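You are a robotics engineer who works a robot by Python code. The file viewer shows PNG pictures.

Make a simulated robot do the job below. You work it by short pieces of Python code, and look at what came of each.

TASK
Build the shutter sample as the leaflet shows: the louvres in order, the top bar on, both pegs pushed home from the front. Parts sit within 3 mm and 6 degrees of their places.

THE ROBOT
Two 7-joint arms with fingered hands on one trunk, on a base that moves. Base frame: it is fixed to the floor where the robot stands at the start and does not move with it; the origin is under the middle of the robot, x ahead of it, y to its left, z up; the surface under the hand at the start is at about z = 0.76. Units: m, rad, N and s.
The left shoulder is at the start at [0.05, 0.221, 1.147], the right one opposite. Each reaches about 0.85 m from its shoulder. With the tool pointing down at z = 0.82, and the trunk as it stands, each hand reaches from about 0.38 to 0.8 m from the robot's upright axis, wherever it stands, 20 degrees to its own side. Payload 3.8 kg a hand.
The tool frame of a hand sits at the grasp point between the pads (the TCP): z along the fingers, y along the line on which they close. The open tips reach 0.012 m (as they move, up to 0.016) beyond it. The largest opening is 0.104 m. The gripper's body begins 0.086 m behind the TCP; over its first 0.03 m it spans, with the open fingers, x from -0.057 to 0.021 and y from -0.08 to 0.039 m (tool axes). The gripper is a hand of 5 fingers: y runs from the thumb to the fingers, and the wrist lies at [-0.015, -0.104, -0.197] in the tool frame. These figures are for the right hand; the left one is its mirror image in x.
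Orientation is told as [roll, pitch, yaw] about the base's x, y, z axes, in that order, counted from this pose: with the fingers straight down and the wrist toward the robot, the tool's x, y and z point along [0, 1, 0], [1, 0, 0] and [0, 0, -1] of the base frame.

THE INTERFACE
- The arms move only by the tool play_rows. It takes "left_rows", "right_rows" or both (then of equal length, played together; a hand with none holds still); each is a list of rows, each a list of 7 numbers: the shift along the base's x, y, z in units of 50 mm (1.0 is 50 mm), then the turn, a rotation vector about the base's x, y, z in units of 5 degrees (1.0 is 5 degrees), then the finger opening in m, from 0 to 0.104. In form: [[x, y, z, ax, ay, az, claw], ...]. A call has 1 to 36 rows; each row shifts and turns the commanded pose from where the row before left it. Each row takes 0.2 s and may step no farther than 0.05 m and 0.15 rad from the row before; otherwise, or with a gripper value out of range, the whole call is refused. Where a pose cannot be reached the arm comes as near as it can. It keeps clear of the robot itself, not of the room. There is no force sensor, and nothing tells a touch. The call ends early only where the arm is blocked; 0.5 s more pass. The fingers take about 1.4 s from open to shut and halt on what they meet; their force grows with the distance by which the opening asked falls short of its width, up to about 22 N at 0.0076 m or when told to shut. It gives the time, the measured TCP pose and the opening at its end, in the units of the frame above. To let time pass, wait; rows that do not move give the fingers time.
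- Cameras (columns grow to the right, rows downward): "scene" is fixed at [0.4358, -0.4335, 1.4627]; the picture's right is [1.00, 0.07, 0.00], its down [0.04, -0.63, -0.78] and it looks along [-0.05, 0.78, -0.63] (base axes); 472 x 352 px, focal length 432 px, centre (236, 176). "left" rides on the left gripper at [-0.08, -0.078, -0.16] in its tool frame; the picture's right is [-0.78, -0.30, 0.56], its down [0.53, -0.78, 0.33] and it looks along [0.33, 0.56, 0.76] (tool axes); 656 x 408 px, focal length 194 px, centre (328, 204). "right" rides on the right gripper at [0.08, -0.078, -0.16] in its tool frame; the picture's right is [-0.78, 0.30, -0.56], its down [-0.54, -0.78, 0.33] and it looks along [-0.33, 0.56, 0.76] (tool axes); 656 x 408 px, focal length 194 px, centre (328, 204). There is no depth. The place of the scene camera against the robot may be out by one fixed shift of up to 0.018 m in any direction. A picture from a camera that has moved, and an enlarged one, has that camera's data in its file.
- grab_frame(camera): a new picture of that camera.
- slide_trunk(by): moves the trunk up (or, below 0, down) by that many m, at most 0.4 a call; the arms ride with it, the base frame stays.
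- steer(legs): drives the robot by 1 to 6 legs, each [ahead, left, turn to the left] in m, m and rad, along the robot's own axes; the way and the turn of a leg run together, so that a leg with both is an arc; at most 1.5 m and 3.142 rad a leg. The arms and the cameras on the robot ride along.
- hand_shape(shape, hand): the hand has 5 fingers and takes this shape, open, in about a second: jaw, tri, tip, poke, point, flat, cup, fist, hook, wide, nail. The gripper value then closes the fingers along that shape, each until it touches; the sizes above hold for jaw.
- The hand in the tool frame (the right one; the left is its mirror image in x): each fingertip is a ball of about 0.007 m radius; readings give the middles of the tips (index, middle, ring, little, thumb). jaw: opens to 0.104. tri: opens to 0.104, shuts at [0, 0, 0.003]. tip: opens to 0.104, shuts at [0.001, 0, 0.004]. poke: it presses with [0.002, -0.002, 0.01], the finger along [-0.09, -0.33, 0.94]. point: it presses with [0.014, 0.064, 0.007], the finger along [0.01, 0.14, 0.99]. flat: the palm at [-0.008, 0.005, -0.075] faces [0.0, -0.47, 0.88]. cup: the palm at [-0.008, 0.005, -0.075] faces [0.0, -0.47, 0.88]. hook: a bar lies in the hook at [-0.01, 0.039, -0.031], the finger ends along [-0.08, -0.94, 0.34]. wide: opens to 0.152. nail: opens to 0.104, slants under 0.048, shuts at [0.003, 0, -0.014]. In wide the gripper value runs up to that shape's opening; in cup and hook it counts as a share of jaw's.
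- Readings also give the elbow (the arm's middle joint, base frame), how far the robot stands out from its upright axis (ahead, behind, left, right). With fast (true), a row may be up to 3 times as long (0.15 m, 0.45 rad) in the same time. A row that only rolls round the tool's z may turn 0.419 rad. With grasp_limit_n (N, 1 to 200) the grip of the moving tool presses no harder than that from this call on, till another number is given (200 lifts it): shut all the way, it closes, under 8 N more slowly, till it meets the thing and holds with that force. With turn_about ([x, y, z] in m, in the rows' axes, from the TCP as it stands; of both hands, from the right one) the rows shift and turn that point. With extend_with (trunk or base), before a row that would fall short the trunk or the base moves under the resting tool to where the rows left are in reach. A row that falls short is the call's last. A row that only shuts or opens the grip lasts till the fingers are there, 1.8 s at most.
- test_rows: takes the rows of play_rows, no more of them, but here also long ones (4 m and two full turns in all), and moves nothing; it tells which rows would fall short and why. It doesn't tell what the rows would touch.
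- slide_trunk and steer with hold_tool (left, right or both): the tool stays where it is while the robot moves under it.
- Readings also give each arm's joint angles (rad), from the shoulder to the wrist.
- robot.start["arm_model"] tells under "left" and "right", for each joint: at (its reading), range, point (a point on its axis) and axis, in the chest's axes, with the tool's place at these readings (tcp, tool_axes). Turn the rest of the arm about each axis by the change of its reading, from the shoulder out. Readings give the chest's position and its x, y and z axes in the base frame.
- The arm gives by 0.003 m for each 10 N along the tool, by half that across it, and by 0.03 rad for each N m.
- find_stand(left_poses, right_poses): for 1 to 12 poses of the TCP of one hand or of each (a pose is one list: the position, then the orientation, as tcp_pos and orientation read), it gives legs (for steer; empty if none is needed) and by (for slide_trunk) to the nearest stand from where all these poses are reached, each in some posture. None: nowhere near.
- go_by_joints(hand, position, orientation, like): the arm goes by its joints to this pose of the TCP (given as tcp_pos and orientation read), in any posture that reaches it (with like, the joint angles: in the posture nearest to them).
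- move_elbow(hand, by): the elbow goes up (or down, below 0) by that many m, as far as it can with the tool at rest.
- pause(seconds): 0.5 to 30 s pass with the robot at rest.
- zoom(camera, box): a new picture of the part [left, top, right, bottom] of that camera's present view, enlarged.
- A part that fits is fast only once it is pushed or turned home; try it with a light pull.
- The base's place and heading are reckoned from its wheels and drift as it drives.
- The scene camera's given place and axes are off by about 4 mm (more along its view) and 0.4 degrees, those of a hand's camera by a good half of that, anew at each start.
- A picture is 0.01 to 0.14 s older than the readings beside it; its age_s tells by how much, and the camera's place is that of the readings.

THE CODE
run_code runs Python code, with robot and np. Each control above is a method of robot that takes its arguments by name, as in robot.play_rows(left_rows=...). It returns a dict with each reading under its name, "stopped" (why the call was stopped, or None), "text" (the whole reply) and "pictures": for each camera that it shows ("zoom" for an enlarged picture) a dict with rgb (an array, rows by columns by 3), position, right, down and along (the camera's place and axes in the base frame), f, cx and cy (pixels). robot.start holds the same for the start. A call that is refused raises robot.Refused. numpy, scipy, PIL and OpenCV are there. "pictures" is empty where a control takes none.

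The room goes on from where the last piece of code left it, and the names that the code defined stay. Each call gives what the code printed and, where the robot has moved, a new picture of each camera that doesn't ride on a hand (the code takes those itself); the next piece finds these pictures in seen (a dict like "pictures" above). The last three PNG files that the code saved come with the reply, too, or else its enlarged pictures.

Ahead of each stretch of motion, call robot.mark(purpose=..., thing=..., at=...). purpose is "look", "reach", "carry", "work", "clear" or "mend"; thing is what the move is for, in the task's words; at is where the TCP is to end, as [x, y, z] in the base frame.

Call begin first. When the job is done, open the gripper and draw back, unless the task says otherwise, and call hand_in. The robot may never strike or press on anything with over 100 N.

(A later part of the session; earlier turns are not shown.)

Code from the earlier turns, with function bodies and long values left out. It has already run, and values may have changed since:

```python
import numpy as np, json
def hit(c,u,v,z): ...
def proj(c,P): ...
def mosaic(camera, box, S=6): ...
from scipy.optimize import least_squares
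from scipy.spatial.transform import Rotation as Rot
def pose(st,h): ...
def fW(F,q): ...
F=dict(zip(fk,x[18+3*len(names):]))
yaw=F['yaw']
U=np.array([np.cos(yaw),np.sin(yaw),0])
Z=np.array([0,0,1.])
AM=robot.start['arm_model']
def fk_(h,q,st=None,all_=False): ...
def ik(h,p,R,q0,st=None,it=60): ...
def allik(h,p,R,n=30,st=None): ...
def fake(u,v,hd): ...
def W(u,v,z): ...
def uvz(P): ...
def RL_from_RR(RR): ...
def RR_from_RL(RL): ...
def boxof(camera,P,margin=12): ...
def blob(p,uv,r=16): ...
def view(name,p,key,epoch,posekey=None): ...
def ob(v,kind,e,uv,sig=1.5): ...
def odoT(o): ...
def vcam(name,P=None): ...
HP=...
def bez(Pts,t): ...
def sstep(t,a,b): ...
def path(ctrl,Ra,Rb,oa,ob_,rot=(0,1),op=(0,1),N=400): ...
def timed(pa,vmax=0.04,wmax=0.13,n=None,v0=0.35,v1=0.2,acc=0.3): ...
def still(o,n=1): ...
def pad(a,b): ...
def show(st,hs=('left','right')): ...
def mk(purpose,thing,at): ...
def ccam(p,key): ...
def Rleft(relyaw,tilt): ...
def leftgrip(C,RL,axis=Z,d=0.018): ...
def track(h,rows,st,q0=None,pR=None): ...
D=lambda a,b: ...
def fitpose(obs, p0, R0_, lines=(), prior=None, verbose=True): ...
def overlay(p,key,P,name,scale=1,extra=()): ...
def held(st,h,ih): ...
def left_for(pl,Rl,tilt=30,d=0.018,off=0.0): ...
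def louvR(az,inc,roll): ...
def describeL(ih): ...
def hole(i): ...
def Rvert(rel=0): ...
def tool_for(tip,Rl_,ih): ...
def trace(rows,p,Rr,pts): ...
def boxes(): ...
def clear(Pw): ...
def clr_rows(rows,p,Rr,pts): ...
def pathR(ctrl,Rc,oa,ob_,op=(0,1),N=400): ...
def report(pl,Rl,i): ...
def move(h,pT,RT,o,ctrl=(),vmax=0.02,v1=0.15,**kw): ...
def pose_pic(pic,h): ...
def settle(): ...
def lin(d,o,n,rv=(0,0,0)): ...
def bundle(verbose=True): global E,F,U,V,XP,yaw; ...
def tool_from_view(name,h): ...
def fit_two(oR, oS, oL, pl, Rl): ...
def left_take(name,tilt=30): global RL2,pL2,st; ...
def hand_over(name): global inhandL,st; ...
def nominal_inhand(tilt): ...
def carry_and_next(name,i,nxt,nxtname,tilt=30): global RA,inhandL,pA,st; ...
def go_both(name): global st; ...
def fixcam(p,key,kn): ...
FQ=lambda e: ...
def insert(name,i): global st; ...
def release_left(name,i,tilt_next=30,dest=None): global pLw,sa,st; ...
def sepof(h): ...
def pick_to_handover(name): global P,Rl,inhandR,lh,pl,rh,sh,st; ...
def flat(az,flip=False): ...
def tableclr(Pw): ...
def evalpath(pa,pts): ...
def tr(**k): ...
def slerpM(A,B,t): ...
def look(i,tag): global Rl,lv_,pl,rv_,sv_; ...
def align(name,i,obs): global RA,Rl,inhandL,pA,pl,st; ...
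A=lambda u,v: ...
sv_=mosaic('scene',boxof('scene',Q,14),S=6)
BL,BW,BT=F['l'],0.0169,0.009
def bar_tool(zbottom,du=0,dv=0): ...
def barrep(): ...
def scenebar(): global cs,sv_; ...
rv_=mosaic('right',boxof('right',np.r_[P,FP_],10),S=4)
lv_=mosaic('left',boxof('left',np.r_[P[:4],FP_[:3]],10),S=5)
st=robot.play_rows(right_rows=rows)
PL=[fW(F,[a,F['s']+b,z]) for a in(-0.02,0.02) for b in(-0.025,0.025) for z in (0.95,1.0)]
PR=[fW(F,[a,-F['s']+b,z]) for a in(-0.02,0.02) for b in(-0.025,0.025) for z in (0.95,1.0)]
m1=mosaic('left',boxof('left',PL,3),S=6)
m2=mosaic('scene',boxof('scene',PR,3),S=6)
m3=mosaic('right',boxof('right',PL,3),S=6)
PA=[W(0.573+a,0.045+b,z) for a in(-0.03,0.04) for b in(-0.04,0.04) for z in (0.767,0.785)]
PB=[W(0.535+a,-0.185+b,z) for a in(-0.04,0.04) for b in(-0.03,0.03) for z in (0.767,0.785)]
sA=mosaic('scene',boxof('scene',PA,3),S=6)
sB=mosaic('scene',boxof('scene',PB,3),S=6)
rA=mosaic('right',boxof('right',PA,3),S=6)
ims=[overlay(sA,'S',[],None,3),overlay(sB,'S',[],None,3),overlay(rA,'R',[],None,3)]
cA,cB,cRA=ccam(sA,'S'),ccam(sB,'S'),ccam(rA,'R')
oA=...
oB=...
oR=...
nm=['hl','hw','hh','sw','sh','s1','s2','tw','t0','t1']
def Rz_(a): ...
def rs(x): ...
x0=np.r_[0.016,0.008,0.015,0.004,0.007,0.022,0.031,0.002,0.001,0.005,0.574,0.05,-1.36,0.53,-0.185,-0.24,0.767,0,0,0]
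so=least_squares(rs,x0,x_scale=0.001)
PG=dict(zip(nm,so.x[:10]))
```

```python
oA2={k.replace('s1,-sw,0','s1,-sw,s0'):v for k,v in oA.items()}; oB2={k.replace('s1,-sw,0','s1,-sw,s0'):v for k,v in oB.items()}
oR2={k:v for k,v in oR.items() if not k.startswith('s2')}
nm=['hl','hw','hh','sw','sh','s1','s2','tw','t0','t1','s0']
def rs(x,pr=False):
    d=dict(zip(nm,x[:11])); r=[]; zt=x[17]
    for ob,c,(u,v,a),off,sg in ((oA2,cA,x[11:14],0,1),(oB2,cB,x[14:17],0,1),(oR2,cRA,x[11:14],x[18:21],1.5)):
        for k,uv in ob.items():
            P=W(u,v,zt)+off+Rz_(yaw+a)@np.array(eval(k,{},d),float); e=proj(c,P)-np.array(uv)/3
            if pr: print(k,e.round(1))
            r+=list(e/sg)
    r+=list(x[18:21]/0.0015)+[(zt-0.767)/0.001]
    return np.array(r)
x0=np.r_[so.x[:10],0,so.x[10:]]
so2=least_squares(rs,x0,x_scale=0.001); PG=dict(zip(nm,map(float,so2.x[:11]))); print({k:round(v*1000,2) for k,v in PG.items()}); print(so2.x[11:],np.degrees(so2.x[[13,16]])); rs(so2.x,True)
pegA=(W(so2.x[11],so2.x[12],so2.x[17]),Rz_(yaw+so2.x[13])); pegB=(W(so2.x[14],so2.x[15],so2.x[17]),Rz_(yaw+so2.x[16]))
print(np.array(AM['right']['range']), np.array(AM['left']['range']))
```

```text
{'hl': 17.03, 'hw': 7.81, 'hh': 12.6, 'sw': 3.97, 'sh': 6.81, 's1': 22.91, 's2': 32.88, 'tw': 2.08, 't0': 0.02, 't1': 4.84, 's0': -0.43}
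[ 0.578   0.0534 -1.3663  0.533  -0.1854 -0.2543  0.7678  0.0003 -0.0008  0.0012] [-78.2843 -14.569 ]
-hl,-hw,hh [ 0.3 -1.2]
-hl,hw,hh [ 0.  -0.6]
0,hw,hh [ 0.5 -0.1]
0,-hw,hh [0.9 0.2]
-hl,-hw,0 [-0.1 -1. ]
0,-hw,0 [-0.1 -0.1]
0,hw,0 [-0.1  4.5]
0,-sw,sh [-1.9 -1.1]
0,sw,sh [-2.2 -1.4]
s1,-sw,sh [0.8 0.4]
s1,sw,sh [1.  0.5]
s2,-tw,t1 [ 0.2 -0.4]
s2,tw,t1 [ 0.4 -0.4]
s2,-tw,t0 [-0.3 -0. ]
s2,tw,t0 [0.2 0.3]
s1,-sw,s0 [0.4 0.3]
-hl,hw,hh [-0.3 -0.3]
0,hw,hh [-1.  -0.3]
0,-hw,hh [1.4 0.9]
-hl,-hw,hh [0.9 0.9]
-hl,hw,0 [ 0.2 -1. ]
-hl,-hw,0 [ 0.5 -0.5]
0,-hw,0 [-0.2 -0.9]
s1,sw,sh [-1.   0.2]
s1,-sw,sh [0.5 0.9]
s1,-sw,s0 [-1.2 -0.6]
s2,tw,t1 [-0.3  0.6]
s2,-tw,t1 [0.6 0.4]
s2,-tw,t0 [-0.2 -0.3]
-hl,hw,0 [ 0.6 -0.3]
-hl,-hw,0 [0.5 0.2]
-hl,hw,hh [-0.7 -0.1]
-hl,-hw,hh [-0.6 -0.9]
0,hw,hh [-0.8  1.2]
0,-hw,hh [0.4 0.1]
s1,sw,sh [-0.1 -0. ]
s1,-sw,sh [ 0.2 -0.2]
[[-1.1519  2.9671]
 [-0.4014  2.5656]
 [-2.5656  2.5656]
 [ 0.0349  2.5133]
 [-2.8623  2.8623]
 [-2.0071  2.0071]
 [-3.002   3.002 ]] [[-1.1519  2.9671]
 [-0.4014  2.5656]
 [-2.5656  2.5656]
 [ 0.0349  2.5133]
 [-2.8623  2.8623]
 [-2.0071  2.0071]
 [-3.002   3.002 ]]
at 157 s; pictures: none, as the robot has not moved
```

```python
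def Rgrip(Rpeg,tau):
    # right hand: closing axis across the peg, fingers pitched toward the shank tip by tau
    ex,ey,ez=Rpeg.T; t=np.radians(tau)
    z=-ez*np.cos(t)+ex*np.sin(t); y=ey; return np.stack([np.cross(y,z),y,z],1)
Rins=Rz_(yaw)
def gpos(peg,tau,xg=-0.009,zg=0.0082):
    Rt=Rgrip(peg[1],tau); return peg[0]+peg[1]@[xg,0,zg]-Rt@[0.001,0,0.004],Rt
ZB=0.9765
def insp(side,back=0): return (fW(F,[-F['t']-back,side*F['s'],ZB]),Rins)
q0=st['right_joint angles']
for tau in (0,15,25,35,45,55):
    out=[]
    for n,pg in (('A',pegA),('B',pegB),('L',insp(1)),('L0',insp(1,0.04)),('R',insp(-1)),('R0',insp(-1,0.04))):
        q,e,m,el=ik('right',*gpos(pg,tau),q0,st,it=150); out.append('%s e%.4f m%.2f %s'%(n,e,m,q.round(2)))
    print(tau); print('\n'.join(out))
```

```text
0
A e0.0000 m0.85 [ 1.05  0.89 -1.2   1.67  0.78 -0.9   0.65]
B e0.0000 m0.52 [ 1.02  0.89 -0.75  0.76  1.76 -1.49 -1.69]
L e0.1450 m0.02 [ 1.73 -0.38 -1.23  0.26  1.73 -1.23 -0.87]
L0 e0.0000 m0.11 [ 1.66 -0.3  -1.31  0.8   1.68 -1.17 -0.57]
R e0.0000 m0.67 [ 1.52  0.38 -1.17  1.35  1.72 -1.34 -0.68]
R0 e0.0000 m0.70 [ 1.5   0.47 -1.18  1.56  1.71 -1.31 -0.57]
15
A e0.0000 m0.80 [ 1.08  0.81 -1.26  1.71  0.5  -1.11  0.73]
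B e0.0000 m0.78 [ 0.66  1.03 -0.48  1.15  1.77 -1.23 -1.71]
L e0.0000 m0.15 [ 1.67 -0.25 -1.36  0.9   1.5  -1.03 -0.57]
L0 e0.0000 m0.23 [ 1.66 -0.17 -1.39  1.14  1.42 -1.03 -0.38]
R e0.0000 m0.84 [ 1.49  0.5  -1.19  1.62  1.53 -1.17 -0.63]
R0 e0.0000 m0.71 [ 1.5   0.58 -1.22  1.8   1.5  -1.15 -0.51]
25
A e0.0000 m0.76 [ 1.08  0.74 -1.3   1.71  0.34 -1.25  0.73]
B e0.0000 m0.95 [ 0.41  1.07 -0.29  1.32  1.78 -1.05 -1.79]
L e0.0000 m0.23 [ 1.65 -0.18 -1.4   1.11  1.28 -0.96 -0.43]
L0 e0.0000 m0.28 [ 1.65 -0.12 -1.42  1.3   1.2  -0.99 -0.26]
R e0.0000 m0.73 [ 1.48  0.57 -1.23  1.78  1.36 -1.06 -0.58]
R0 e0.0000 m0.57 [ 1.49  0.64 -1.25  1.94  1.32 -1.06 -0.45]
35
A e0.0000 m0.63 [ 1.07  0.66 -1.33  1.68  0.19 -1.38  0.7 ]
B e0.0000 m1.06 [ 0.17  1.   -0.03  1.44  1.72 -0.95 -1.9 ]
L e0.0000 m0.27 [ 1.62 -0.13 -1.43  1.27  1.02 -0.93 -0.3 ]
L0 e0.0000 m0.31 [ 1.62 -0.09 -1.45  1.43  0.94 -0.98 -0.16]
R e0.0000 m0.60 [ 1.46  0.63 -1.26  1.91  1.16 -0.97 -0.51]
R0 e0.0000 m0.44 [ 1.47  0.69 -1.28  2.07  1.1  -0.99 -0.38]
45
A e0.0000 m0.52 [ 1.01  0.57 -1.31  1.63  0.01 -1.48  0.62]
B e0.0000 m0.95 [ 0.05  0.79  0.21  1.52  1.58 -0.95 -2.05]
L e0.0000 m0.30 [ 1.56 -0.1  -1.44  1.39  0.74 -0.93 -0.21]
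L0 e0.0000 m0.32 [ 1.56 -0.08 -1.46  1.53  0.68 -1.01 -0.09]
R e0.0000 m0.49 [ 1.42  0.67 -1.29  2.03  0.91 -0.9  -0.43]
R0 e0.0000 m0.34 [ 1.41  0.72 -1.3   2.17  0.84 -0.95 -0.32]
55
A e0.0000 m0.46 [ 0.89  0.46 -1.22  1.55 -0.24 -1.55  0.49]
B e0.0000 m0.96 [ 0.76  1.46 -1.27  1.56  0.24  0.37 -0.16]
L e0.0000 m0.31 [ 1.48 -0.09 -1.45  1.48  0.46 -0.95 -0.16]
L0 e0.0000 m0.32 [ 1.47 -0.08 -1.47  1.61  0.41 -1.05 -0.07]
R e0.0000 m0.40 [ 1.35  0.71 -1.31  2.11  0.63 -0.85 -0.35]
R0 e0.0000 m0.26 [ 1.34  0.74 -1.33  2.25  0.56 -0.92 -0.26]
at 157 s; pictures: none, as the robot has not moved
```

```python
_boxes0=boxes
def boxes(): return list(_boxes0())+[((0,0,0.9675),(BW,BL,0.0092)),((0,F['s'],0.988),(0.006,0.013,0.011)),((0,-F['s'],0.988),(0.006,0.013,0.011))]
TAU=30
gA,RA_=gpos(pegA,TAU)
p0,R0=pose(st,'right')
hov=gA+0.10*Z-0.0*RA_[:,2]
pa=path([p0+0.004*Z,p0+0.10*Z,W(0.55,0.30,1.09),W(0.565,0.08,1.04),hov],R0,RA_,0.056,0.07,rot=(0.25,1),op=(0.3,1))
rows=lin(0.001*Z,0.04,1)+lin(0.003*Z,0.056,1)+timed(pa,vmax=0.042,v0=0.3,v1=0.25)
print(len(rows),tr(right_rows=rows))
HPt=np.array([[0.009,0.036,0.0036],[-0.009,0.036,0.0036],[0,-0.036,0.0036],[-0.025,-0.005,-0.06],[-0.04,-0.005,-0.06],[0.1,-0.08,-0.16],[-0.058,0.04,-0.09],[0.024,-0.08,-0.1],[0.024,0.04,-0.09]])
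print(clr_rows(rows,p0,R0,HPt)); print(track('right',rows,st).round(2)[::3])
```

```text
16 every row is in reach
[ 16  16  16  22  45  61  55  54  60  78 100 117 105  94  90  90]
[[ 1.71  0.08 -1.51  1.39  1.03 -1.24  0.99]
 [ 1.78  0.11 -1.46  1.41  1.1  -1.3   0.95]
 [ 1.84  0.37 -1.41  1.59  1.19 -1.4   0.77]
 [ 1.83  0.62 -1.47  1.75  1.17 -1.4   0.54]
 [ 1.74  0.81 -1.59  1.82  1.02 -1.29  0.38]
 [ 1.64  0.82 -1.68  1.79  0.87 -1.18  0.38]]
at 157 s; pictures: scene
```

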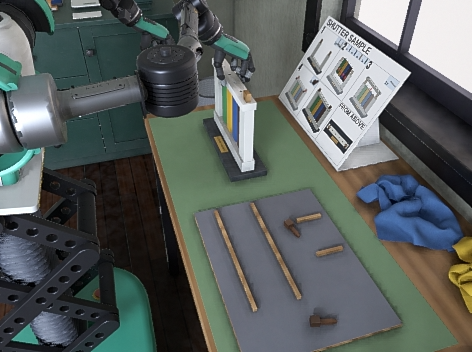

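```python
mk('clear','top bar',p0)
st=robot.play_rows(right_rows=still(0.056,1))
print(st['right_opening'])
pa=path([p0,p0+0.11*Z,W(0.55,0.30,1.09),W(0.565,0.08,1.04),hov],R0,RA_,0.056,0.09,rot=(0.25,1),op=(0.3,1))
rows=timed(pa,vmax=0.042,v0=0.3,v1=0.25)
mk('reach','peg',gA)
st=robot.play_rows(right_rows=rows)
print(st['stopped'],[l for l in st['text'].split('\n') if 'reach' in l])
st=robot.hand_shape(shape='tip',hand='right')
print(st['text'])
print(uvz(pose(st,'right')[0]),uvz(hov))
```

```text
0.0555
None []
time: 163.3
left_tcp_pos: [0.1263, 0.7611, 0.9308]
left_orientation: [-0.001, -0.001, 0.379]
left_opening: 0.0384
left_shape: tri
left_fingertips: [[-0.0095, 0.0268, 0.004], [0.0092, 0.026, 0.0034], [0.0251, -0.0075, -0.0553], [0.0362, -0.0082, -0.0625], [0.0003, -0.0273, 0.0028]]
left_joint angles: [0.885, 2.056, -0.983, 2.334, 1.326, -0.628, 0.63]
left_elbow: [-0.2839, 0.7052, 1.2455]
right_tcp_pos: [0.5097, 0.2734, 0.8806]
right_orientation: [-0.521, 0.003, 0.589]
right_opening: 0.0925
right_shape: tip
right_fingertips: [[0.0017, 0.0592, 0.0027], [-0.0089, -0.0045, -0.0428], [-0.0254, -0.0071, -0.0544], [-0.0368, -0.0077, -0.0625], [0.0001, -0.0583, 0.0023]]
right_joint angles: [1.679, 0.771, -1.778, 1.841, 0.658, -1.326, 0.874]
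right_elbow: [0.3042, -0.0275, 1.1314]
trunk travel left (down, up): [-0.225, 0.231]
robot x, y, heading: [-0.099, 0.2561, 0.361]
stands out: [0.644, 0.357, 0.561, 0.474]
chest position: [-0.0875, 0.2562, 1.1513]
chest axes: [[0.9263, 0.349, -0.142], [-0.3526, 0.9358, -0.0001], [0.1328, 0.0501, 0.9899]]
[0.5748 0.0641 0.8806] [0.576  0.0633 0.88  ]
at 163 s; pictures: scene
```

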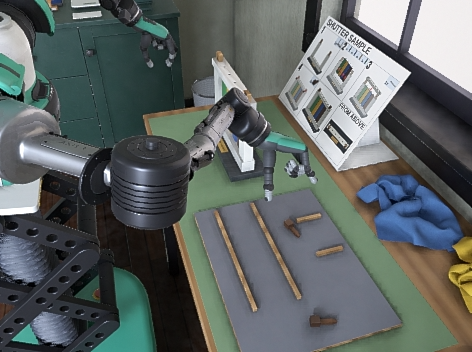

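```python
p0,R0=pose(st,'right')
tgt=gA+0.018*Z
rows=timed(path([p0,tgt],R0,RA_,0.085,0.028,op=(0,0.9)),vmax=0.022,v0=0.4,v1=0.25)
print(len(rows))
st=robot.play_rows(right_rows=rows)
print(st['stopped'],[l for l in st['text'].split('\n') if 'reach' in l],uvz(pose(st,'right')[0]),uvz(tgt),st['right_opening'],st['right_fingertips'])
def pegpts():
    g=PG; return np.array([[x,y,z] for x in(-g['hl'],0) for y in(-g['hw'],g['hw']) for z in(0,g['hh'])]+[[g['s1'],y,z] for y in(-g['sw'],g['sw']) for z in(0,g['sh'])]+[[g['s2'],y,z] for y in(-g['tw'],g['tw']) for z in(0,g['t1'])])
def tipsw(h='right'):
    p,Rr=pose(st,h); return p+np.array(st[h+'_fingertips'])[[0,4]]@Rr.T
def lookpeg(pg,Sr=6,sc=(1.5,3)):
    global rv_,sv_
    P=pg[0]+pegpts()@pg[1].T; T=tipsw(); Q=np.r_[P,T]
    rv_=mosaic('right',boxof('right',Q,22),S=Sr); sv_=mosaic('scene',boxof('scene',Q,12),S=6)
    overlay(rv_,'R',P,'a.png',sc[0],extra=T); overlay(sv_,'S',P,'b.png',sc[1],extra=T); print(rv_['rgb'].shape,sv_['rgb'].shape)
lookpeg(pegA)
```

```text
6
None [] [0.5761 0.0628 0.7966] [0.576  0.0633 0.798 ] 0.0361 [[0.0002, 0.0228, 0.0033], [-0.008, -0.0029, -0.0478], [-0.0254, -0.0071, -0.0544], [-0.0368, -0.0077, -0.0625], [0.0008, -0.0274, 0.0033]]
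(528, 522, 3) (276, 240, 3)
at 167 s; pictures: scene, a.png, b.png
```

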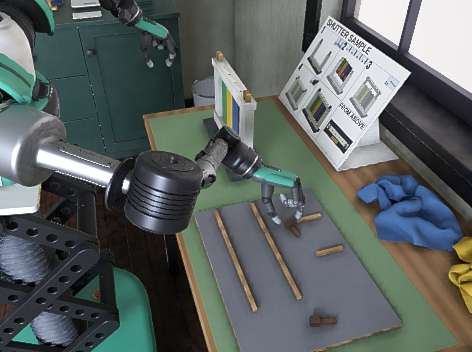

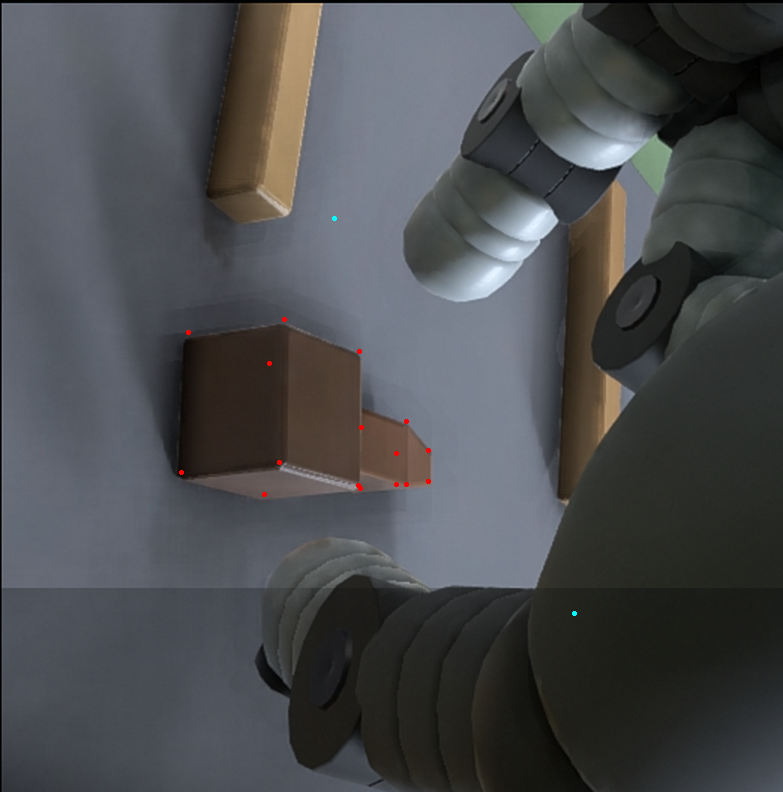

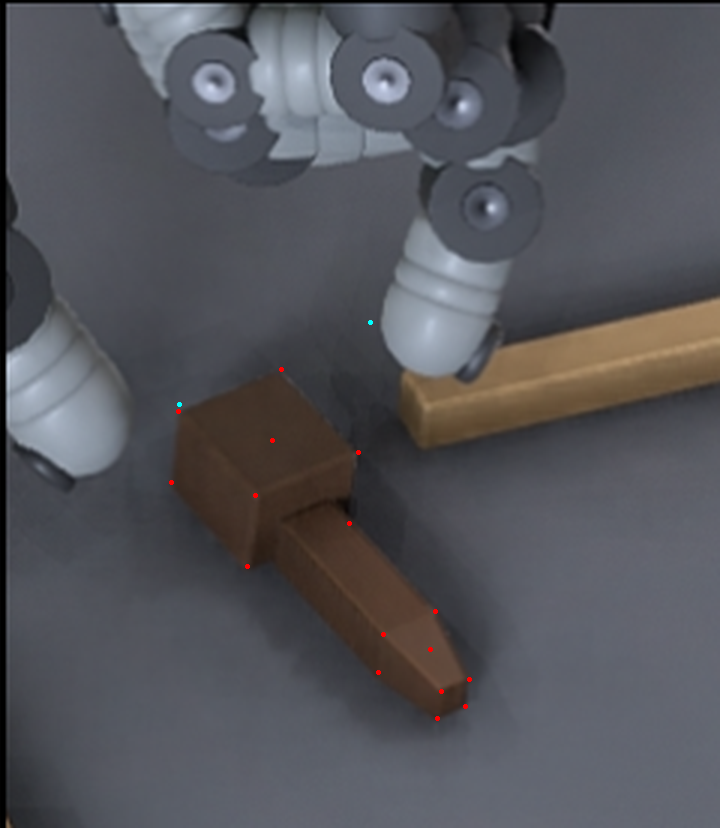

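```python
p,Rr=pose(st,'right'); print(p,Rr,RA_,tipsw(),uvz(tipsw()))
print(st['text'])
g_=robot.grab_frame(camera='right'); print(g_['text'])
```

```text
[0.5114 0.2726 0.7966] [[-0.655   0.5087  0.5588]
 [ 0.0253  0.7538 -0.6566]
 [-0.7552 -0.416  -0.5066]] [[-0.4787  0.8333  0.2764]
 [ 0.7217  0.5528 -0.4167]
 [-0.5     0.     -0.866 ]] [[0.5247 0.2876 0.7853]
 [0.4988 0.2498 0.8057]] [[0.5941 0.0717 0.7853]
 [0.5559 0.0463 0.8057]]
time: 167.1
left_tcp_pos: [0.1263, 0.7612, 0.9308]
left_orientation: [-0.001, -0.001, 0.379]
left_opening: 0.0384
left_shape: tri
left_fingertips: [[-0.0095, 0.0268, 0.004], [0.0092, 0.026, 0.0034], [0.0251, -0.0075, -0.0553], [0.0362, -0.0082, -0.0625], [0.0003, -0.0273, 0.0028]]
left_joint angles: [0.885, 2.056, -0.984, 2.334, 1.325, -0.628, 0.63]
left_elbow: [-0.2839, 0.7052, 1.2455]
right_tcp_pos: [0.5114, 0.2726, 0.7966]
right_orientation: [-0.494, -0.187, 0.256]
right_opening: 0.0361
right_shape: tip
right_fingertips: [[0.0002, 0.0228, 0.0033], [-0.008, -0.0029, -0.0478], [-0.0254, -0.0071, -0.0544], [-0.0368, -0.0077, -0.0625], [0.0008, -0.0274, 0.0033]]
right_joint angles: [1.477, 0.613, -1.833, 1.679, 0.379, -1.484, 1.351]
right_elbow: [0.3065, 0.0171, 1.0808]
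right joints allow a turn about the tool's z of: [1.745, -2.618]
trunk travel left (down, up): [-0.225, 0.231]
robot x, y, heading: [-0.099, 0.2561, 0.361]
stands out: [0.623, 0.357, 0.561, 0.438]
chest position: [-0.0875, 0.2563, 1.1516]
chest axes: [[0.9264, 0.349, -0.1417], [-0.3526, 0.9358, -0.0002], [0.1325, 0.0501, 0.9899]]
taken
at 167 s; pictures: none, as the robot has not moved
```

```python
R0=np.array([[0,1,0],[1,0,0],[0,0,-1.]])
import types
used=set()
def names(co):
    s=set(co.co_names)
    for c in co.co_consts:
        if isinstance(c,types.CodeType): s|=names(c)
    return s
for k,v in list(globals().items()):
    if isinstance(v,types.FunctionType) and v.__globals__ is globals():
        used|={n for n in names(v.__code__) if n in globals() and not isinstance(globals()[n],(types.FunctionType,types.ModuleType,type))}
print(sorted(used))
t_=robot.test_rows(right_rows=still(0.028,1)); print(t_['text'])
print(np.degrees(Rot.from_matrix(pose(st,'right')[1].T@RA_).as_rotvec()))
lookpeg(pegA)
```

```text
['AM', 'BL', 'BP', 'BT', 'BW', 'E', 'F', 'FP_', 'HP', 'HY', 'J6', 'LC', 'LH', 'LP', 'LPTS', 'LS', 'MOUNT', 'MS', 'NPRI', 'OBS', 'P', 'PAR', 'PG', 'R0', 'RA', 'RL2', 'RRh', 'Rb', 'Rins', 'Rl', 'Rpick', 'SHL', 'T', 'U', 'V', 'VIEWS', 'XP', 'Z', 'ZB', 'cA', 'cB', 'cRA', 'cams', 'cs', 'dL', 'fk', 'fobs', 'groups', 'ihB', 'inhandL', 'inhandR', 'k', 'known', 'lh', 'lr', 'lv_', 'nm', 'oA2', 'oB2', 'oR2', 'pA', 'pL2', 'pLw', 'pRh', 'pb', 'pl', 'placed', 'pts', 'rh', 'rng', 'robot', 'rr_', 'rv_', 'sa', 'sh', 'st', 'sv_', 'x', 'yaw']
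every row is in reach
right fingertips at the last pose, as now bent (base frame): [[0.529, 0.277, 0.797], [0.495, 0.284, 0.842], [0.492, 0.273, 0.856], [0.491, 0.265, 0.867], [0.488, 0.266, 0.79]]
[  0.0965   0.0906 -21.6211]
(534, 462, 3) (276, 276, 3)
at 167 s; pictures: scene, a.png, b.png
```

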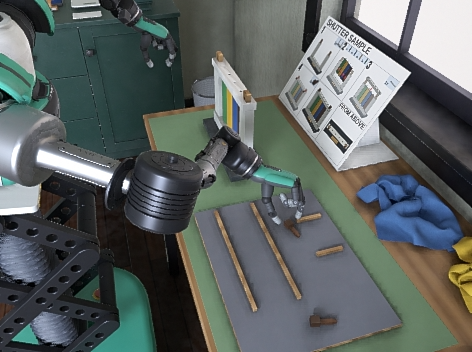

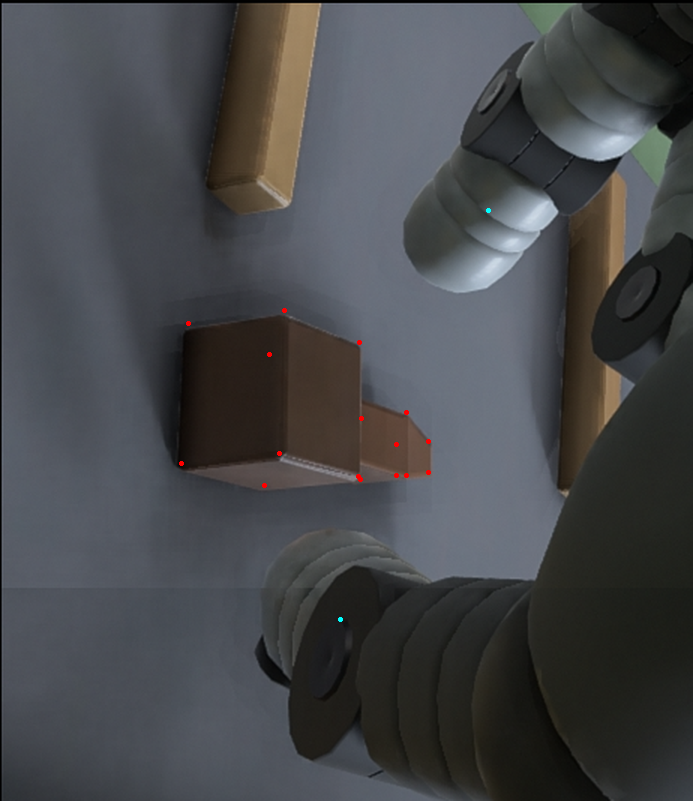

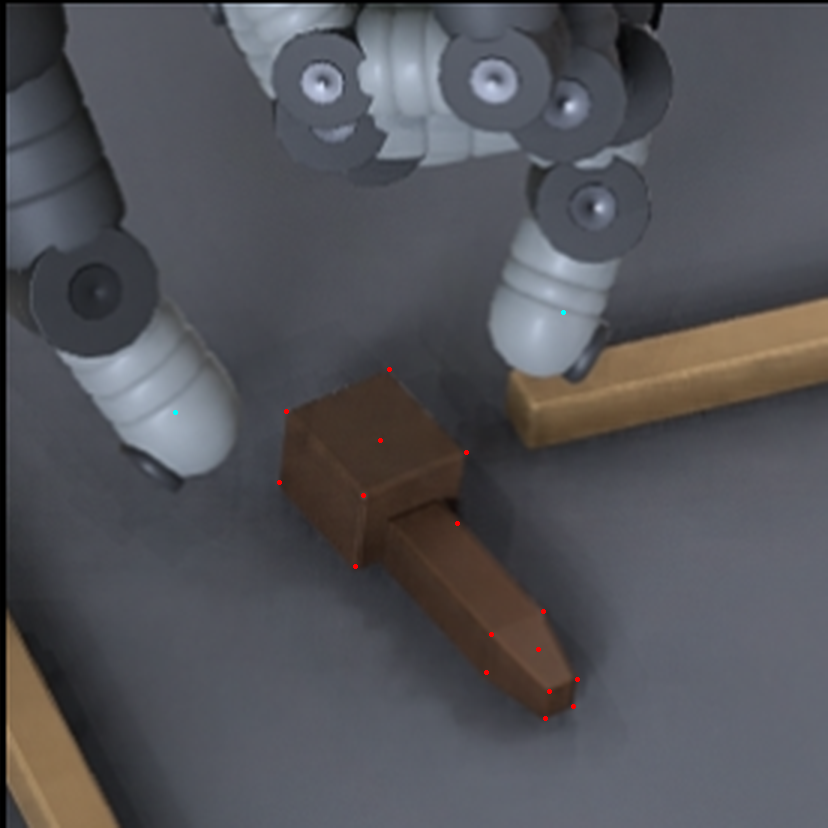

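```python
pc,Rc=pose(st,'right')
gA,RA_=gpos(pegA,TAU)
tgt=gA+0.0007*RA_[:,1]
mk('reach','peg',tgt)
rows=timed(path([pc,tgt+0.012*Z,tgt],Rc,RA_,0.028,0.028,rot=(0,0.55)),vmax=0.007,wmax=0.13,v0=0.7,v1=0.35)
for i,r in enumerate(rows): r[6]=0.028 if i<1 else 0.023
print(len(rows),np.round(rows,2))
st=robot.play_rows(right_rows=rows)
print(st['stopped'],[l for l in st['text'].split('\n') if 'reach' in l],uvz(pose(st,'right')[0]),uvz(tgt),st['right_opening'],st['right_fingertips'])
print(np.degrees(Rot.from_matrix(pose(st,'right')[1].T@RA_).as_rotvec()),(tipsw()-pegA[0])@pegA[1])
lookpeg(pegA)
```

```text
6 [[ 0.    0.01 -0.03 -0.29  0.44  0.9   0.03]
 [ 0.    0.   -0.03 -0.35  0.53  1.09  0.02]
 [ 0.    0.   -0.04 -0.35  0.53  1.09  0.02]
 [ 0.    0.   -0.08 -0.21  0.32  0.66  0.02]
 [ 0.    0.   -0.09  0.    0.    0.    0.02]
 [ 0.    0.   -0.06  0.    0.    0.    0.02]]
None [] [0.5773 0.0646 0.7834] [0.5767 0.0635 0.78  ] 0.0227 [[-0.0006, 0.0165, 0.0027], [-0.0094, -0.0045, -0.0473], [-0.0254, -0.0071, -0.0544], [-0.0355, -0.0083, -0.0617], [0.0006, -0.0199, 0.0027]]
[ 0.0918  0.0807 -0.2991] [[-0.0092  0.018   0.0136]
 [-0.0104 -0.0183  0.0129]]
(468, 420, 3) (258, 252, 3)
at 169 s; pictures: scene, a.png, b.png
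```

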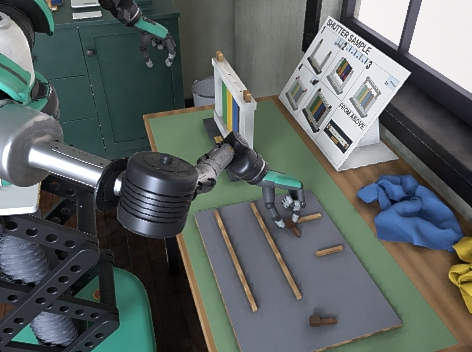

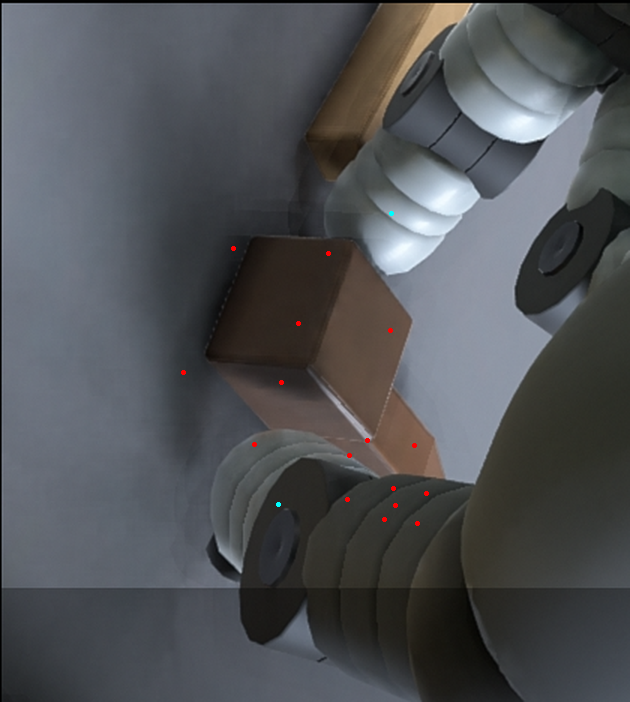

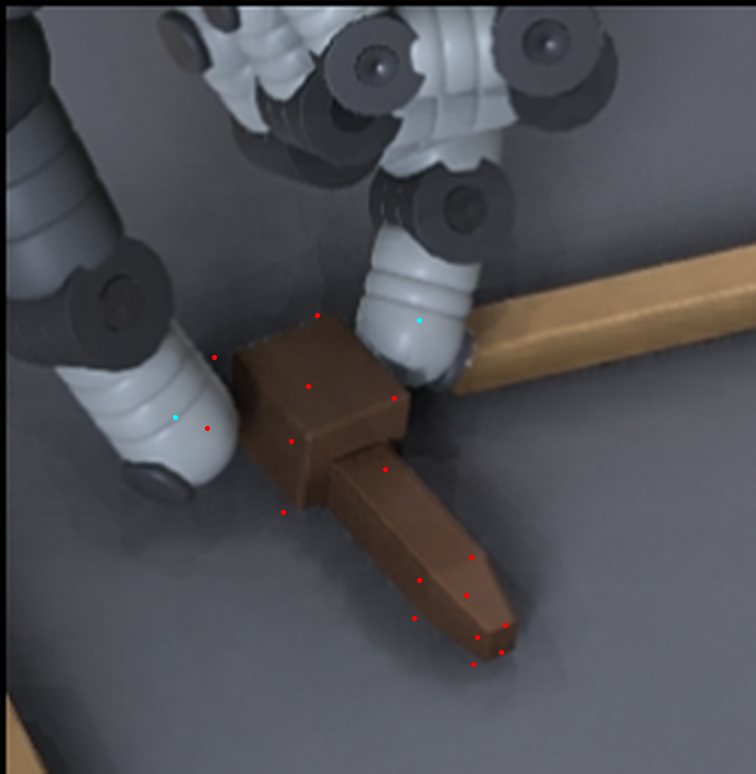

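```python
def PQ(k): return np.array(eval(k,{},PG),float)
def fitpeg(pic,key,ob,sc,pg,prior=None,verbose=True):
    c=ccam(pic,key); return fitpose([(c,PQ(k),np.array(uv)/sc,1.0) for k,uv in ob.items()],pg[0],pg[1],prior=prior,verbose=verbose)
flat=[.01,.01,1e-5,1e-4,1e-4,.3]
pegA2=fitpeg(sv_,'S',{'-hl,-hw,hh':(234,354),'-hl,hw,hh':(336,313),'0,hw,hh':(410,396),'0,-hw,hh':(307,436),'0,-hw,0':(301,508),'s2,-tw,t1':(489,636),'s2,tw,t1':(516,624),'s2,-tw,0':(486,661)},3,pegA,flat)
print((pegA2[0]-pegA[0])@pegA[1],np.degrees(Rot.from_matrix(pegA[1].T@pegA2[1]).as_rotvec()))
pr_=fitpeg(rv_,'R',{'-hl,hw,0':(250,237),'-hl,-hw,0':(205,357),'-hl,hw,hh':(353,238),'-hl,-hw,hh':(307,368),'0,hw,hh':(412,321),'0,-hw,hh':(376,439),'s1,sw,sh':(434,436)},1.5,pegA2,[.002,.002,.002,1e-4,1e-4,.01])
print((pr_[0]-pegA2[0])@pegA2[1],(tipsw()-pr_[0])@pr_[1],(tipsw()-pegA2[0])@pegA2[1])
print(st['right_joint angles'],uvz(fk_('right',np.array(st['right_joint angles']),st)[0]))
```

```text
res [-0.4 -0.7  0.  -0.4  0.5 -0.   0.1  0.4 -0.6  0.1  0.1 -0.1  0.4  0.  -0.1  0.6] sd [0.0001 0.0002 0.     0.0001 0.0001 0.007 ]
[ 0.0005  0.0021 -0.    ] [ 0.     -0.     -1.1939]
res [ 3.7 -1.7  1.   0.8 -0.9  0.8 -0.9 -0.6  0.1 -1.7 -2.9  2.4 -0.  -0.1] sd [0.0007 0.0004 0.0005 0.0001 0.0001 0.0042]
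[-0.0008 -0.0005  0.0025] [[-0.009   0.0164  0.0111]
 [-0.0099 -0.02    0.0104]] [[-0.01    0.0157  0.0136]
 [-0.0104 -0.0207  0.0129]]
[1.527, 0.688, -1.874, 1.696, 0.485, -1.206, 1.018] [0.5764 0.0651 0.7839]
at 169 s; pictures: none, as the robot has not moved
```

```python
d=pegA2[1]@[0.0006,-0.0013,-0.0029]
mk('reach','peg',pose(st,'right')[0]+d)
st=robot.play_rows(right_rows=lin(d,0.023,2)+still(0.023,1)+still(0,1),grasp_limit_n=10)
print(st['stopped'],uvz(pose(st,'right')[0]),st['right_opening'],st['right_fingertips'])
print((tipsw()-pegA2[0])@pegA2[1])
lookpeg(pegA2)
```

```text
None [0.5769 0.064  0.7795] 0.0109 [[0.0002, 0.013, 0.0038], [-0.0078, -0.0041, -0.0478], [-0.0243, -0.0068, -0.0561], [-0.0355, -0.0083, -0.0617], [0.0001, -0.0144, 0.0035]]
[[-0.0096  0.0118  0.0084]
 [-0.0091 -0.0156  0.0085]]
(450, 420, 3) (258, 246, 3)
at 170 s; pictures: scene, a.png, b.png
```

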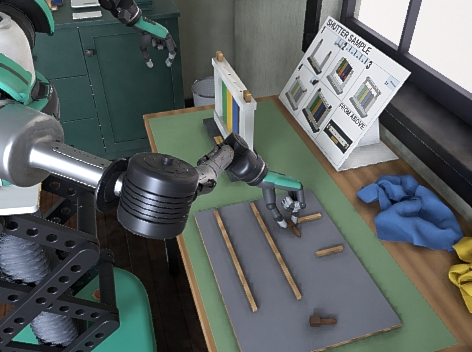

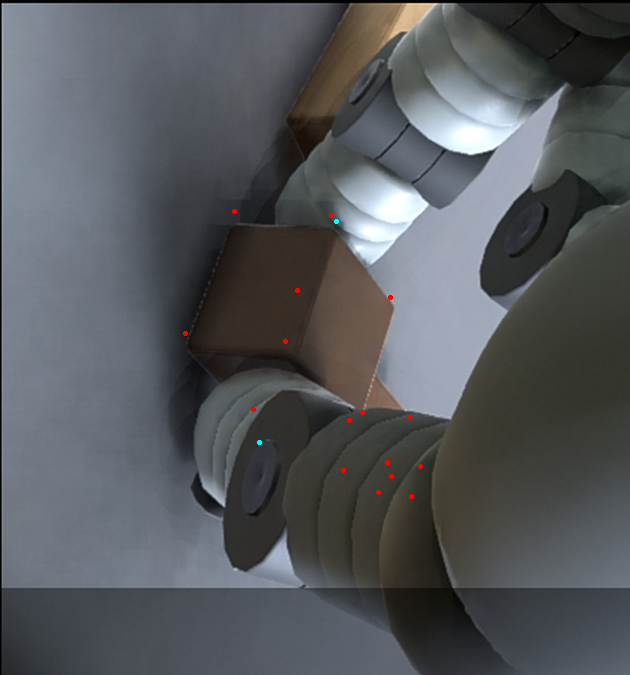

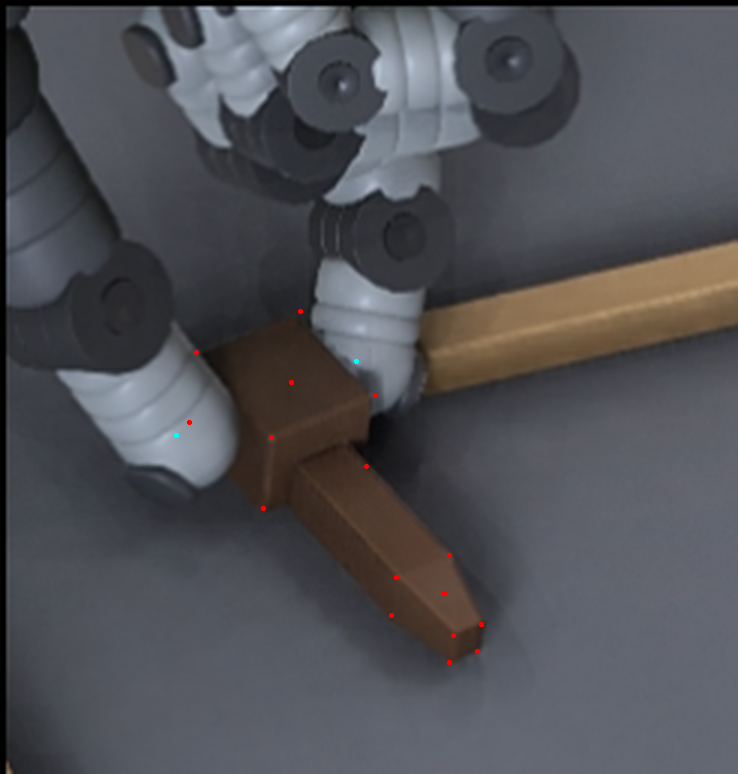

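```python
pc,Rc=pose(st,'right')
ihP=(Rc.T@(pegA2[0]-pc),Rc.T@pegA2[1]); ihP[0][1]=-0.0007; print(ihP[0],np.degrees(Rot.from_matrix(ihP[1].T@(RA_.T@pegA[1])).as_rotvec()))
def peg_tool(side,back,up):
    p_,Rp=insp(side,back); Rt=Rp@ihP[1].T; return p_+up*Z-Rt@ihP[0],Rt
pT,RT=peg_tool(1,PG['s2']+0.012,0.005); print(uvz(pT))
pa=path([pc,pc+0.13*Z,W(0.49,0.10,1.02),W(0.43,0.36,1.03),pT-0.03*U+0.012*Z,pT],Rc,RT,0,0,rot=(0.08,0.9))
rows=timed(pa,vmax=0.04,v0=0.2,v1=0.2)
print(len(rows),tr(right_rows=rows))
HPp=np.r_[[[0,0.021,0.0036],[0,-0.021,0.0036],[0,0.03,-0.03],[-0.008,-0.004,-0.048],[-0.025,-0.005,-0.056],[-0.04,-0.005,-0.06],[-0.05,0.03,-0.06],[0.1,-0.08,-0.16],[-0.058,0.04,-0.09],[0.024,-0.08,-0.1],[0.024,0.04,-0.09]],ihP[0]+pegpts()@ihP[1].T]
print(clr_rows(rows,pc,Rc,HPp)); print(track('right',rows,st).round(2)[::3]); print(np.round(rows[:3],2))
```

```text
[-0.0037 -0.0007  0.0157] [ 0.4591 -0.0759  1.0952]
[0.4869 0.5269 0.9932]
18 every row is in reach
[ 94  94  97 105  89  70  61  55  39  32  23  28  32  34  31  24  14   5]
[[ 1.54  0.7  -1.87  1.72  0.49 -1.22  1.01]
 [ 1.7   0.81 -1.8   1.96  0.63 -1.3   0.86]
 [ 1.83  0.79 -1.71  2.15  0.8  -1.3   0.68]
 [ 1.88  0.6  -1.64  2.14  0.92 -1.23  0.55]
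 [ 1.88  0.32 -1.6   1.95  1.01 -1.09  0.36]
 [ 1.83  0.03 -1.58  1.59  1.17 -0.9  -0.  ]]
[[-0.01  0.    0.27  0.    0.    0.    0.  ]
 [-0.06  0.01  0.5   0.    0.    0.    0.  ]
 [-0.18  0.06  0.69  0.    0.    0.43  0.  ]]
at 170 s; pictures: scene
```

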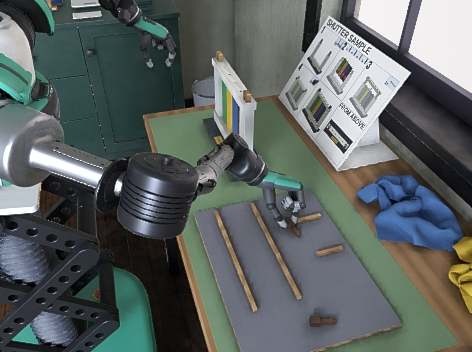

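```python
pa=path([pc,pc+0.13*Z,W(0.47,0.08,1.03),W(0.41,0.36,1.05),pT-0.035*U+0.014*Z,pT],Rc,RT,0,0,rot=(0.08,0.9))
rows=timed(pa,vmax=0.04,v0=0.15,v1=0.2)
t_=tr(right_rows=rows); print(len(rows),t_)
c1=clr_rows(rows,pc,Rc,HPp); c2=clr_rows(rows,pc,Rc,HPp[7:8]); print(c1,c2); print(track('right',rows,st).round(2)[::3])
if 'every row' in t_ and c1[:-3].min()>=30 and c2.min()>55:
    mk('carry','peg',pT)
    st=robot.play_rows(right_rows=rows)
    print(st['stopped'],[l for l in st['text'].split('\n') if 'reach' in l],uvz(pose(st,'right')[0]),uvz(pT),st['right_opening'],st['right_fingertips'])
    def lookins(side,left=True):
        global rv_,sv_,lv_,pg_,TP
        pg_=held(st,'right',ihP); P=pg_[0]+pegpts()@pg_[1].T; T=tipsw()
        TP=np.array([fW(F,[-F['t'],side*F['s']+b,z]) for b in(-F['k'],-F['hw'],F['hw'],F['k']) for z in(ZB,F['zh1'])]+[fW(F,[a,side*F['s']+b,F['zt']]) for a in(-F['t'],F['t']) for b in(-F['k'],F['k'])])
        Q=np.r_[P,T,TP]
        rv_=mosaic('right',boxof('right',Q,12),S=6); sv_=mosaic('scene',boxof('scene',Q,8),S=6)
        overlay(rv_,'R',P,'a.png',2,extra=TP); overlay(sv_,'S',P,'b.png',4,extra=TP); print(rv_['rgb'].shape,sv_['rgb'].shape)
        if left: lv_=mosaic('left',boxof('left',Q,12),S=6); overlay(lv_,'L',P,'c.png',2,extra=TP)
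    lookins(1)
```

```text
19 every row is in reach
[ 94  94  97 105 101  84  75  75  63  53  42  41  46  48  46  39  28  15   5] [ 94  94  97 105 123 149 178 207 232 254 271 283 291 293 288 277 261 246 235]
[[ 1.54  0.7  -1.87  1.72  0.49 -1.22  1.01]
 [ 1.69  0.82 -1.81  1.95  0.62 -1.31  0.88]
 [ 1.83  0.85 -1.72  2.19  0.79 -1.32  0.7 ]
 [ 1.9   0.67 -1.63  2.21  0.93 -1.27  0.58]
 [ 1.9   0.4  -1.58  2.05  1.01 -1.16  0.43]
 [ 1.86  0.11 -1.58  1.73  1.11 -0.97  0.13]
 [ 1.8  -0.08 -1.59  1.41  1.22 -0.85 -0.14]]
None [] [0.4891 0.5256 0.9905] [0.4869 0.5269 0.9932] 0.0106 [[0.0016, 0.0121, 0.0035], [-0.0085, -0.0033, -0.0586], [-0.025, -0.0036, -0.0643], [-0.0374, -0.0058, -0.07], [0.0001, -0.0144, 0.0035]]
(438, 408, 3) (174, 264, 3)
at 175 s; pictures: scene, a.png, b.png, c.png
```

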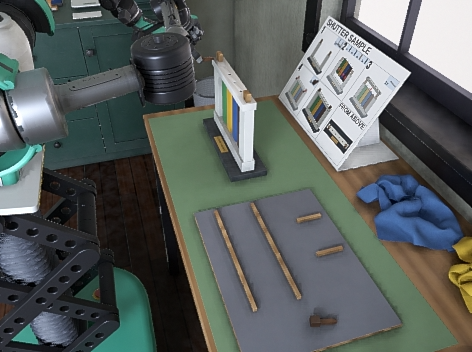

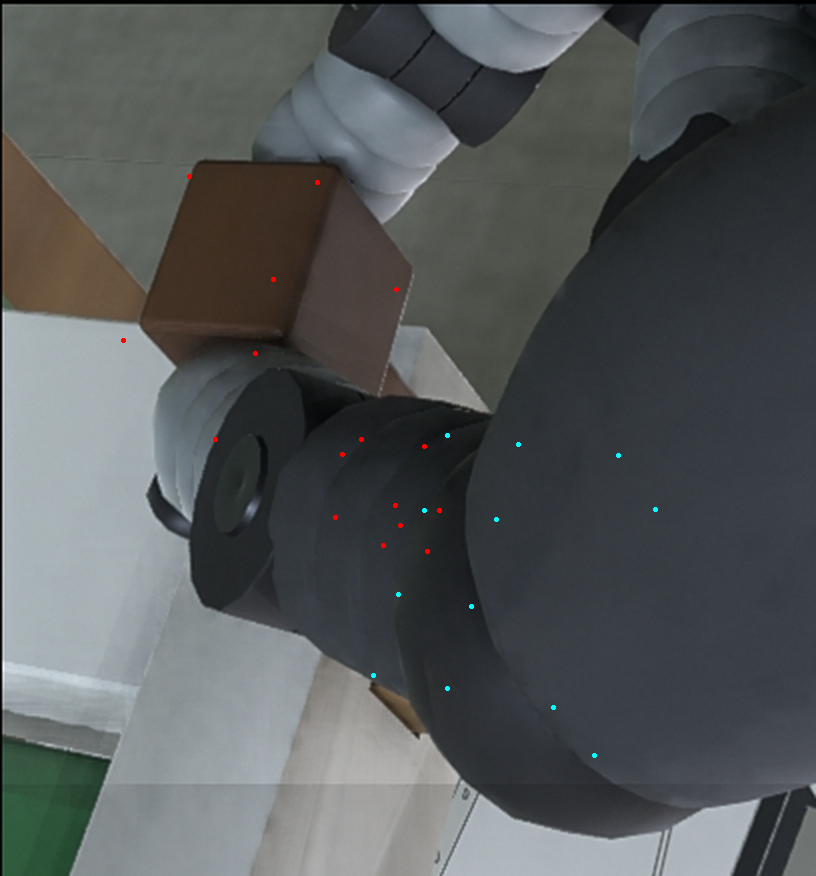

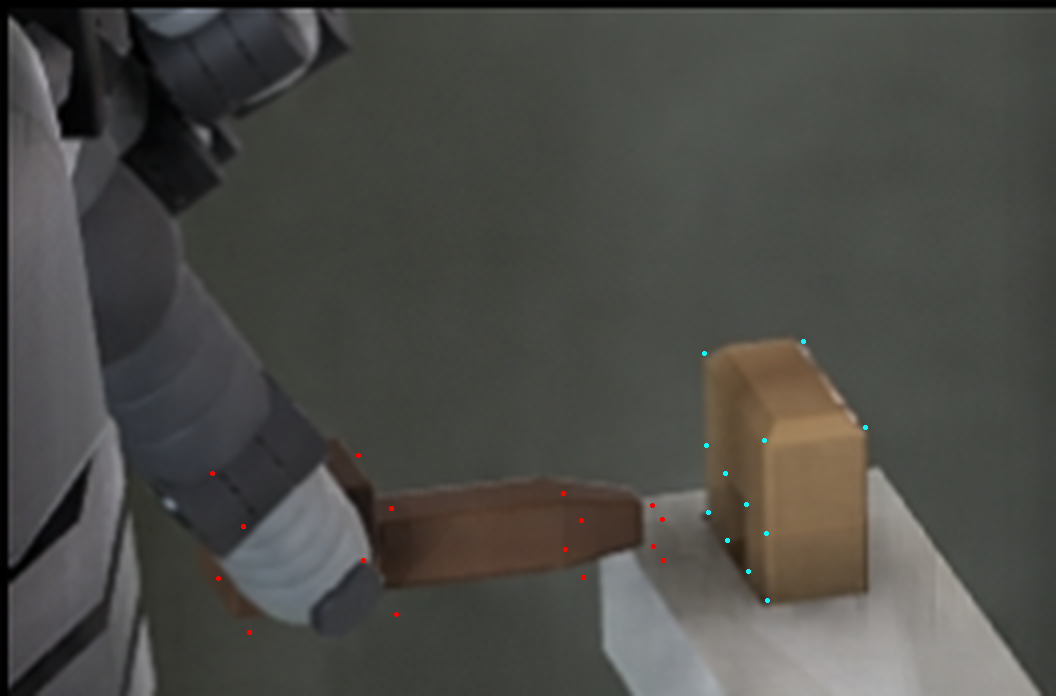

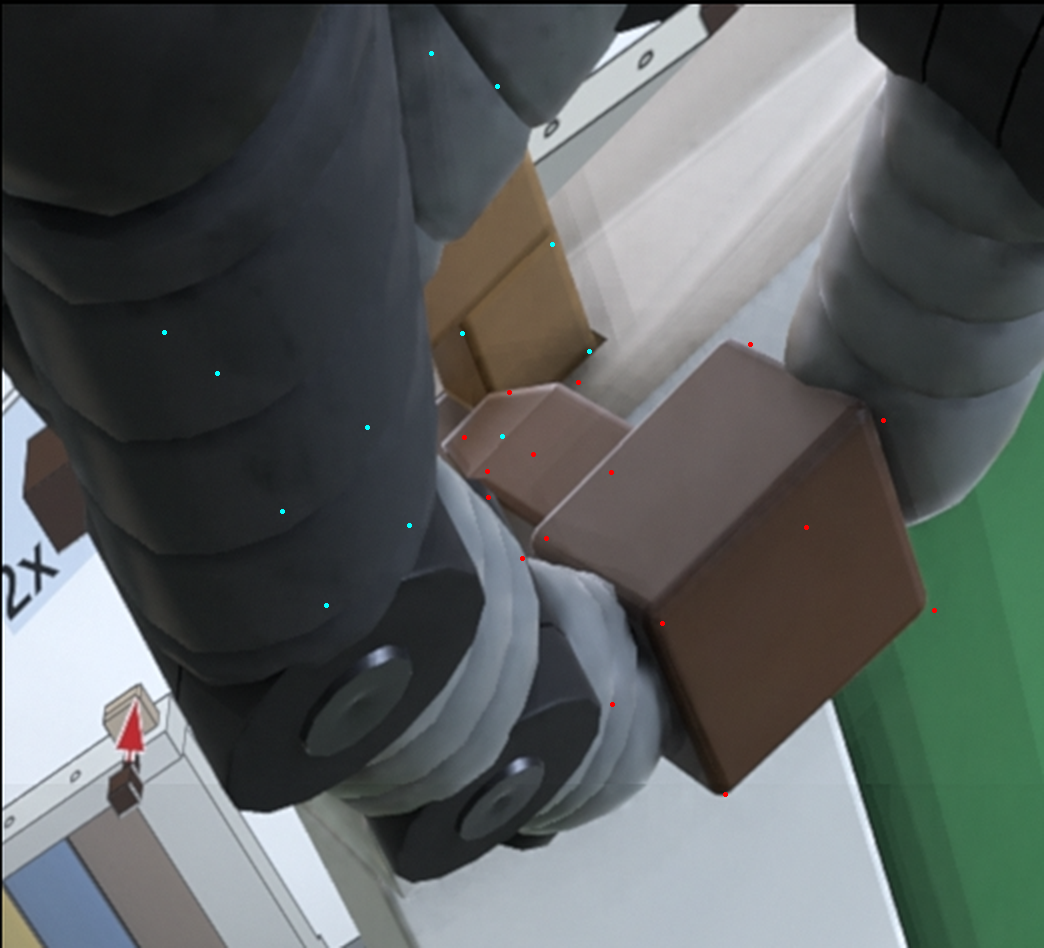

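```python
s_=F['s']; t_=F['t']; k_=F['k']; hw_=F['hw']; zh1=F['zh1']
kn=[(fW(F,[-t_,s_+hw_,zh1]),(361,335)),(fW(F,[-t_,s_-hw_,zh1]),(436,259)),(fW(F,[-t_,s_-hw_,ZB]),(472,347)),(fW(F,[-t_,s_+hw_,ZB]),(399,420)),(fW(F,[-t_,s_+k_,zh1]),(292,400)),(fW(F,[-t_,s_-k_,zh1]),(508,183)),(fW(F,[-t_,s_+k_,F['zt']]),(245,305)),(fW(F,[-t_,s_-k_,F['zt']]),(473,66)),(fW(F,[t_,s_-hw_,ZB]),(425,316))]
cL0=fixcam(m1,'L',[(P_,np.array(uv)/1.6) for P_,uv in kn]); print(cL0.keys())
def recam(c,pic):
    d=dict(c); d.update(f=pic['f'],cx=pic['cx'],cy=pic['cy']); return d
cL=recam(cL0,lv_); print(proj(cL,kn[1][0])*2,proj(cL,kn[5][0])*2)
cS=ccam(sv_,'S')
oS={'0,sw,sh':(375,497),'0,-sw,sh':(381,521),'0,-sw,0':(385,588),'s1,sw,sh':(543,478),'s1,-sw,0':(563,569),'s2,tw,t1':(633,488),'s2,-tw,t1':(642,502),'0,hw,hh':(337,438),'0,-hw,hh':(372,492),'-hl,-hw,0':(234,616),'-hl,hw,0':(198,556)}
oL={'0,-hw,hh':(729,338),'-hl,-hw,hh':(865,403),'-hl,-hw,0':(927,605),'-hl,hw,0':(722,797),'-hl,hw,hh':(648,612),'0,hw,hh':(528,535),'s1,-sw,sh':(557,382),'s1,sw,sh':(469,477),'s2,-tw,t1':(487,395),'s2,tw,t1':(441,447)}
ob=[(cS,PQ(k),np.array(uv)/4,1.0) for k,uv in oS.items()]+[(cL,PQ(k),np.array(uv)/2,2.5) for k,uv in oL.items()]
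pg=fitpose(ob,*pg_)
def pegrep(pg,side):
    p_,Rp=insp(side); print('origin',((pg[0]-p_)@Rp*1000).round(1),'tip',((pg[0]+pg[1]@[PG['s2'],0,0]-p_)@Rp*1000).round(1),'turn',np.degrees(Rot.from_matrix(Rp.T@pg[1]).as_rotvec()).round(1))
pegrep(pg,1); pegrep(pg_,1)
print(pg[1].T@(hit(cS,642/4,546/4,0.983)-pg[0]), proj(cS,pg[0]+pg[1]@PQ('s2,-tw,0'))*4)
```

```text
cam L [-0.0001  0.      0.0004 -0.0002 -0.0014  0.0014] [ 1.3  2.2  2.2  2.2 -0.4 -1.3 -1.3 -1.7  2.   3.7  2.3  4.9 -1.4 -6.2 -3.5 -1.3 -1.  -2.6]
dict_keys(['o', 'r', 'd', 'a', 'f', 'cx', 'cy'])
[465.3306 328.2266] [555.6122 238.5172]
res [-5.2  0.6 -2.2  1.3 -2.7 -1.2  1.3 -0.4  1.4 -2.3  1.   0.3  1.3  0.2  1.7 -0.   1.8 -0.4  0.8 -0.4  1.3  1.2  0.7 -0.1  1.   0.7 -0.5 -1.  -1.4 -1.4  0.1
  0.8  0.3  0.2  0.2  0.8 -0.4 -0.   0.3  0.9  0.4 -0.4] sd [0.0001 0.0001 0.0001 0.0102 0.0058 0.0044]
origin [-43.9   0.2   3.9] tip [-11.    0.7   3.5] turn [-0.6  0.7  0.9]
origin [-42.7  -1.4   2.3] tip [-9.8 -1.5  2.3] turn [-0.5  0.  -0.1]
[ 0.0302 -0.0091  0.0029] [647.8325 543.4131]
at 175 s; pictures: none, as the robot has not moved
```

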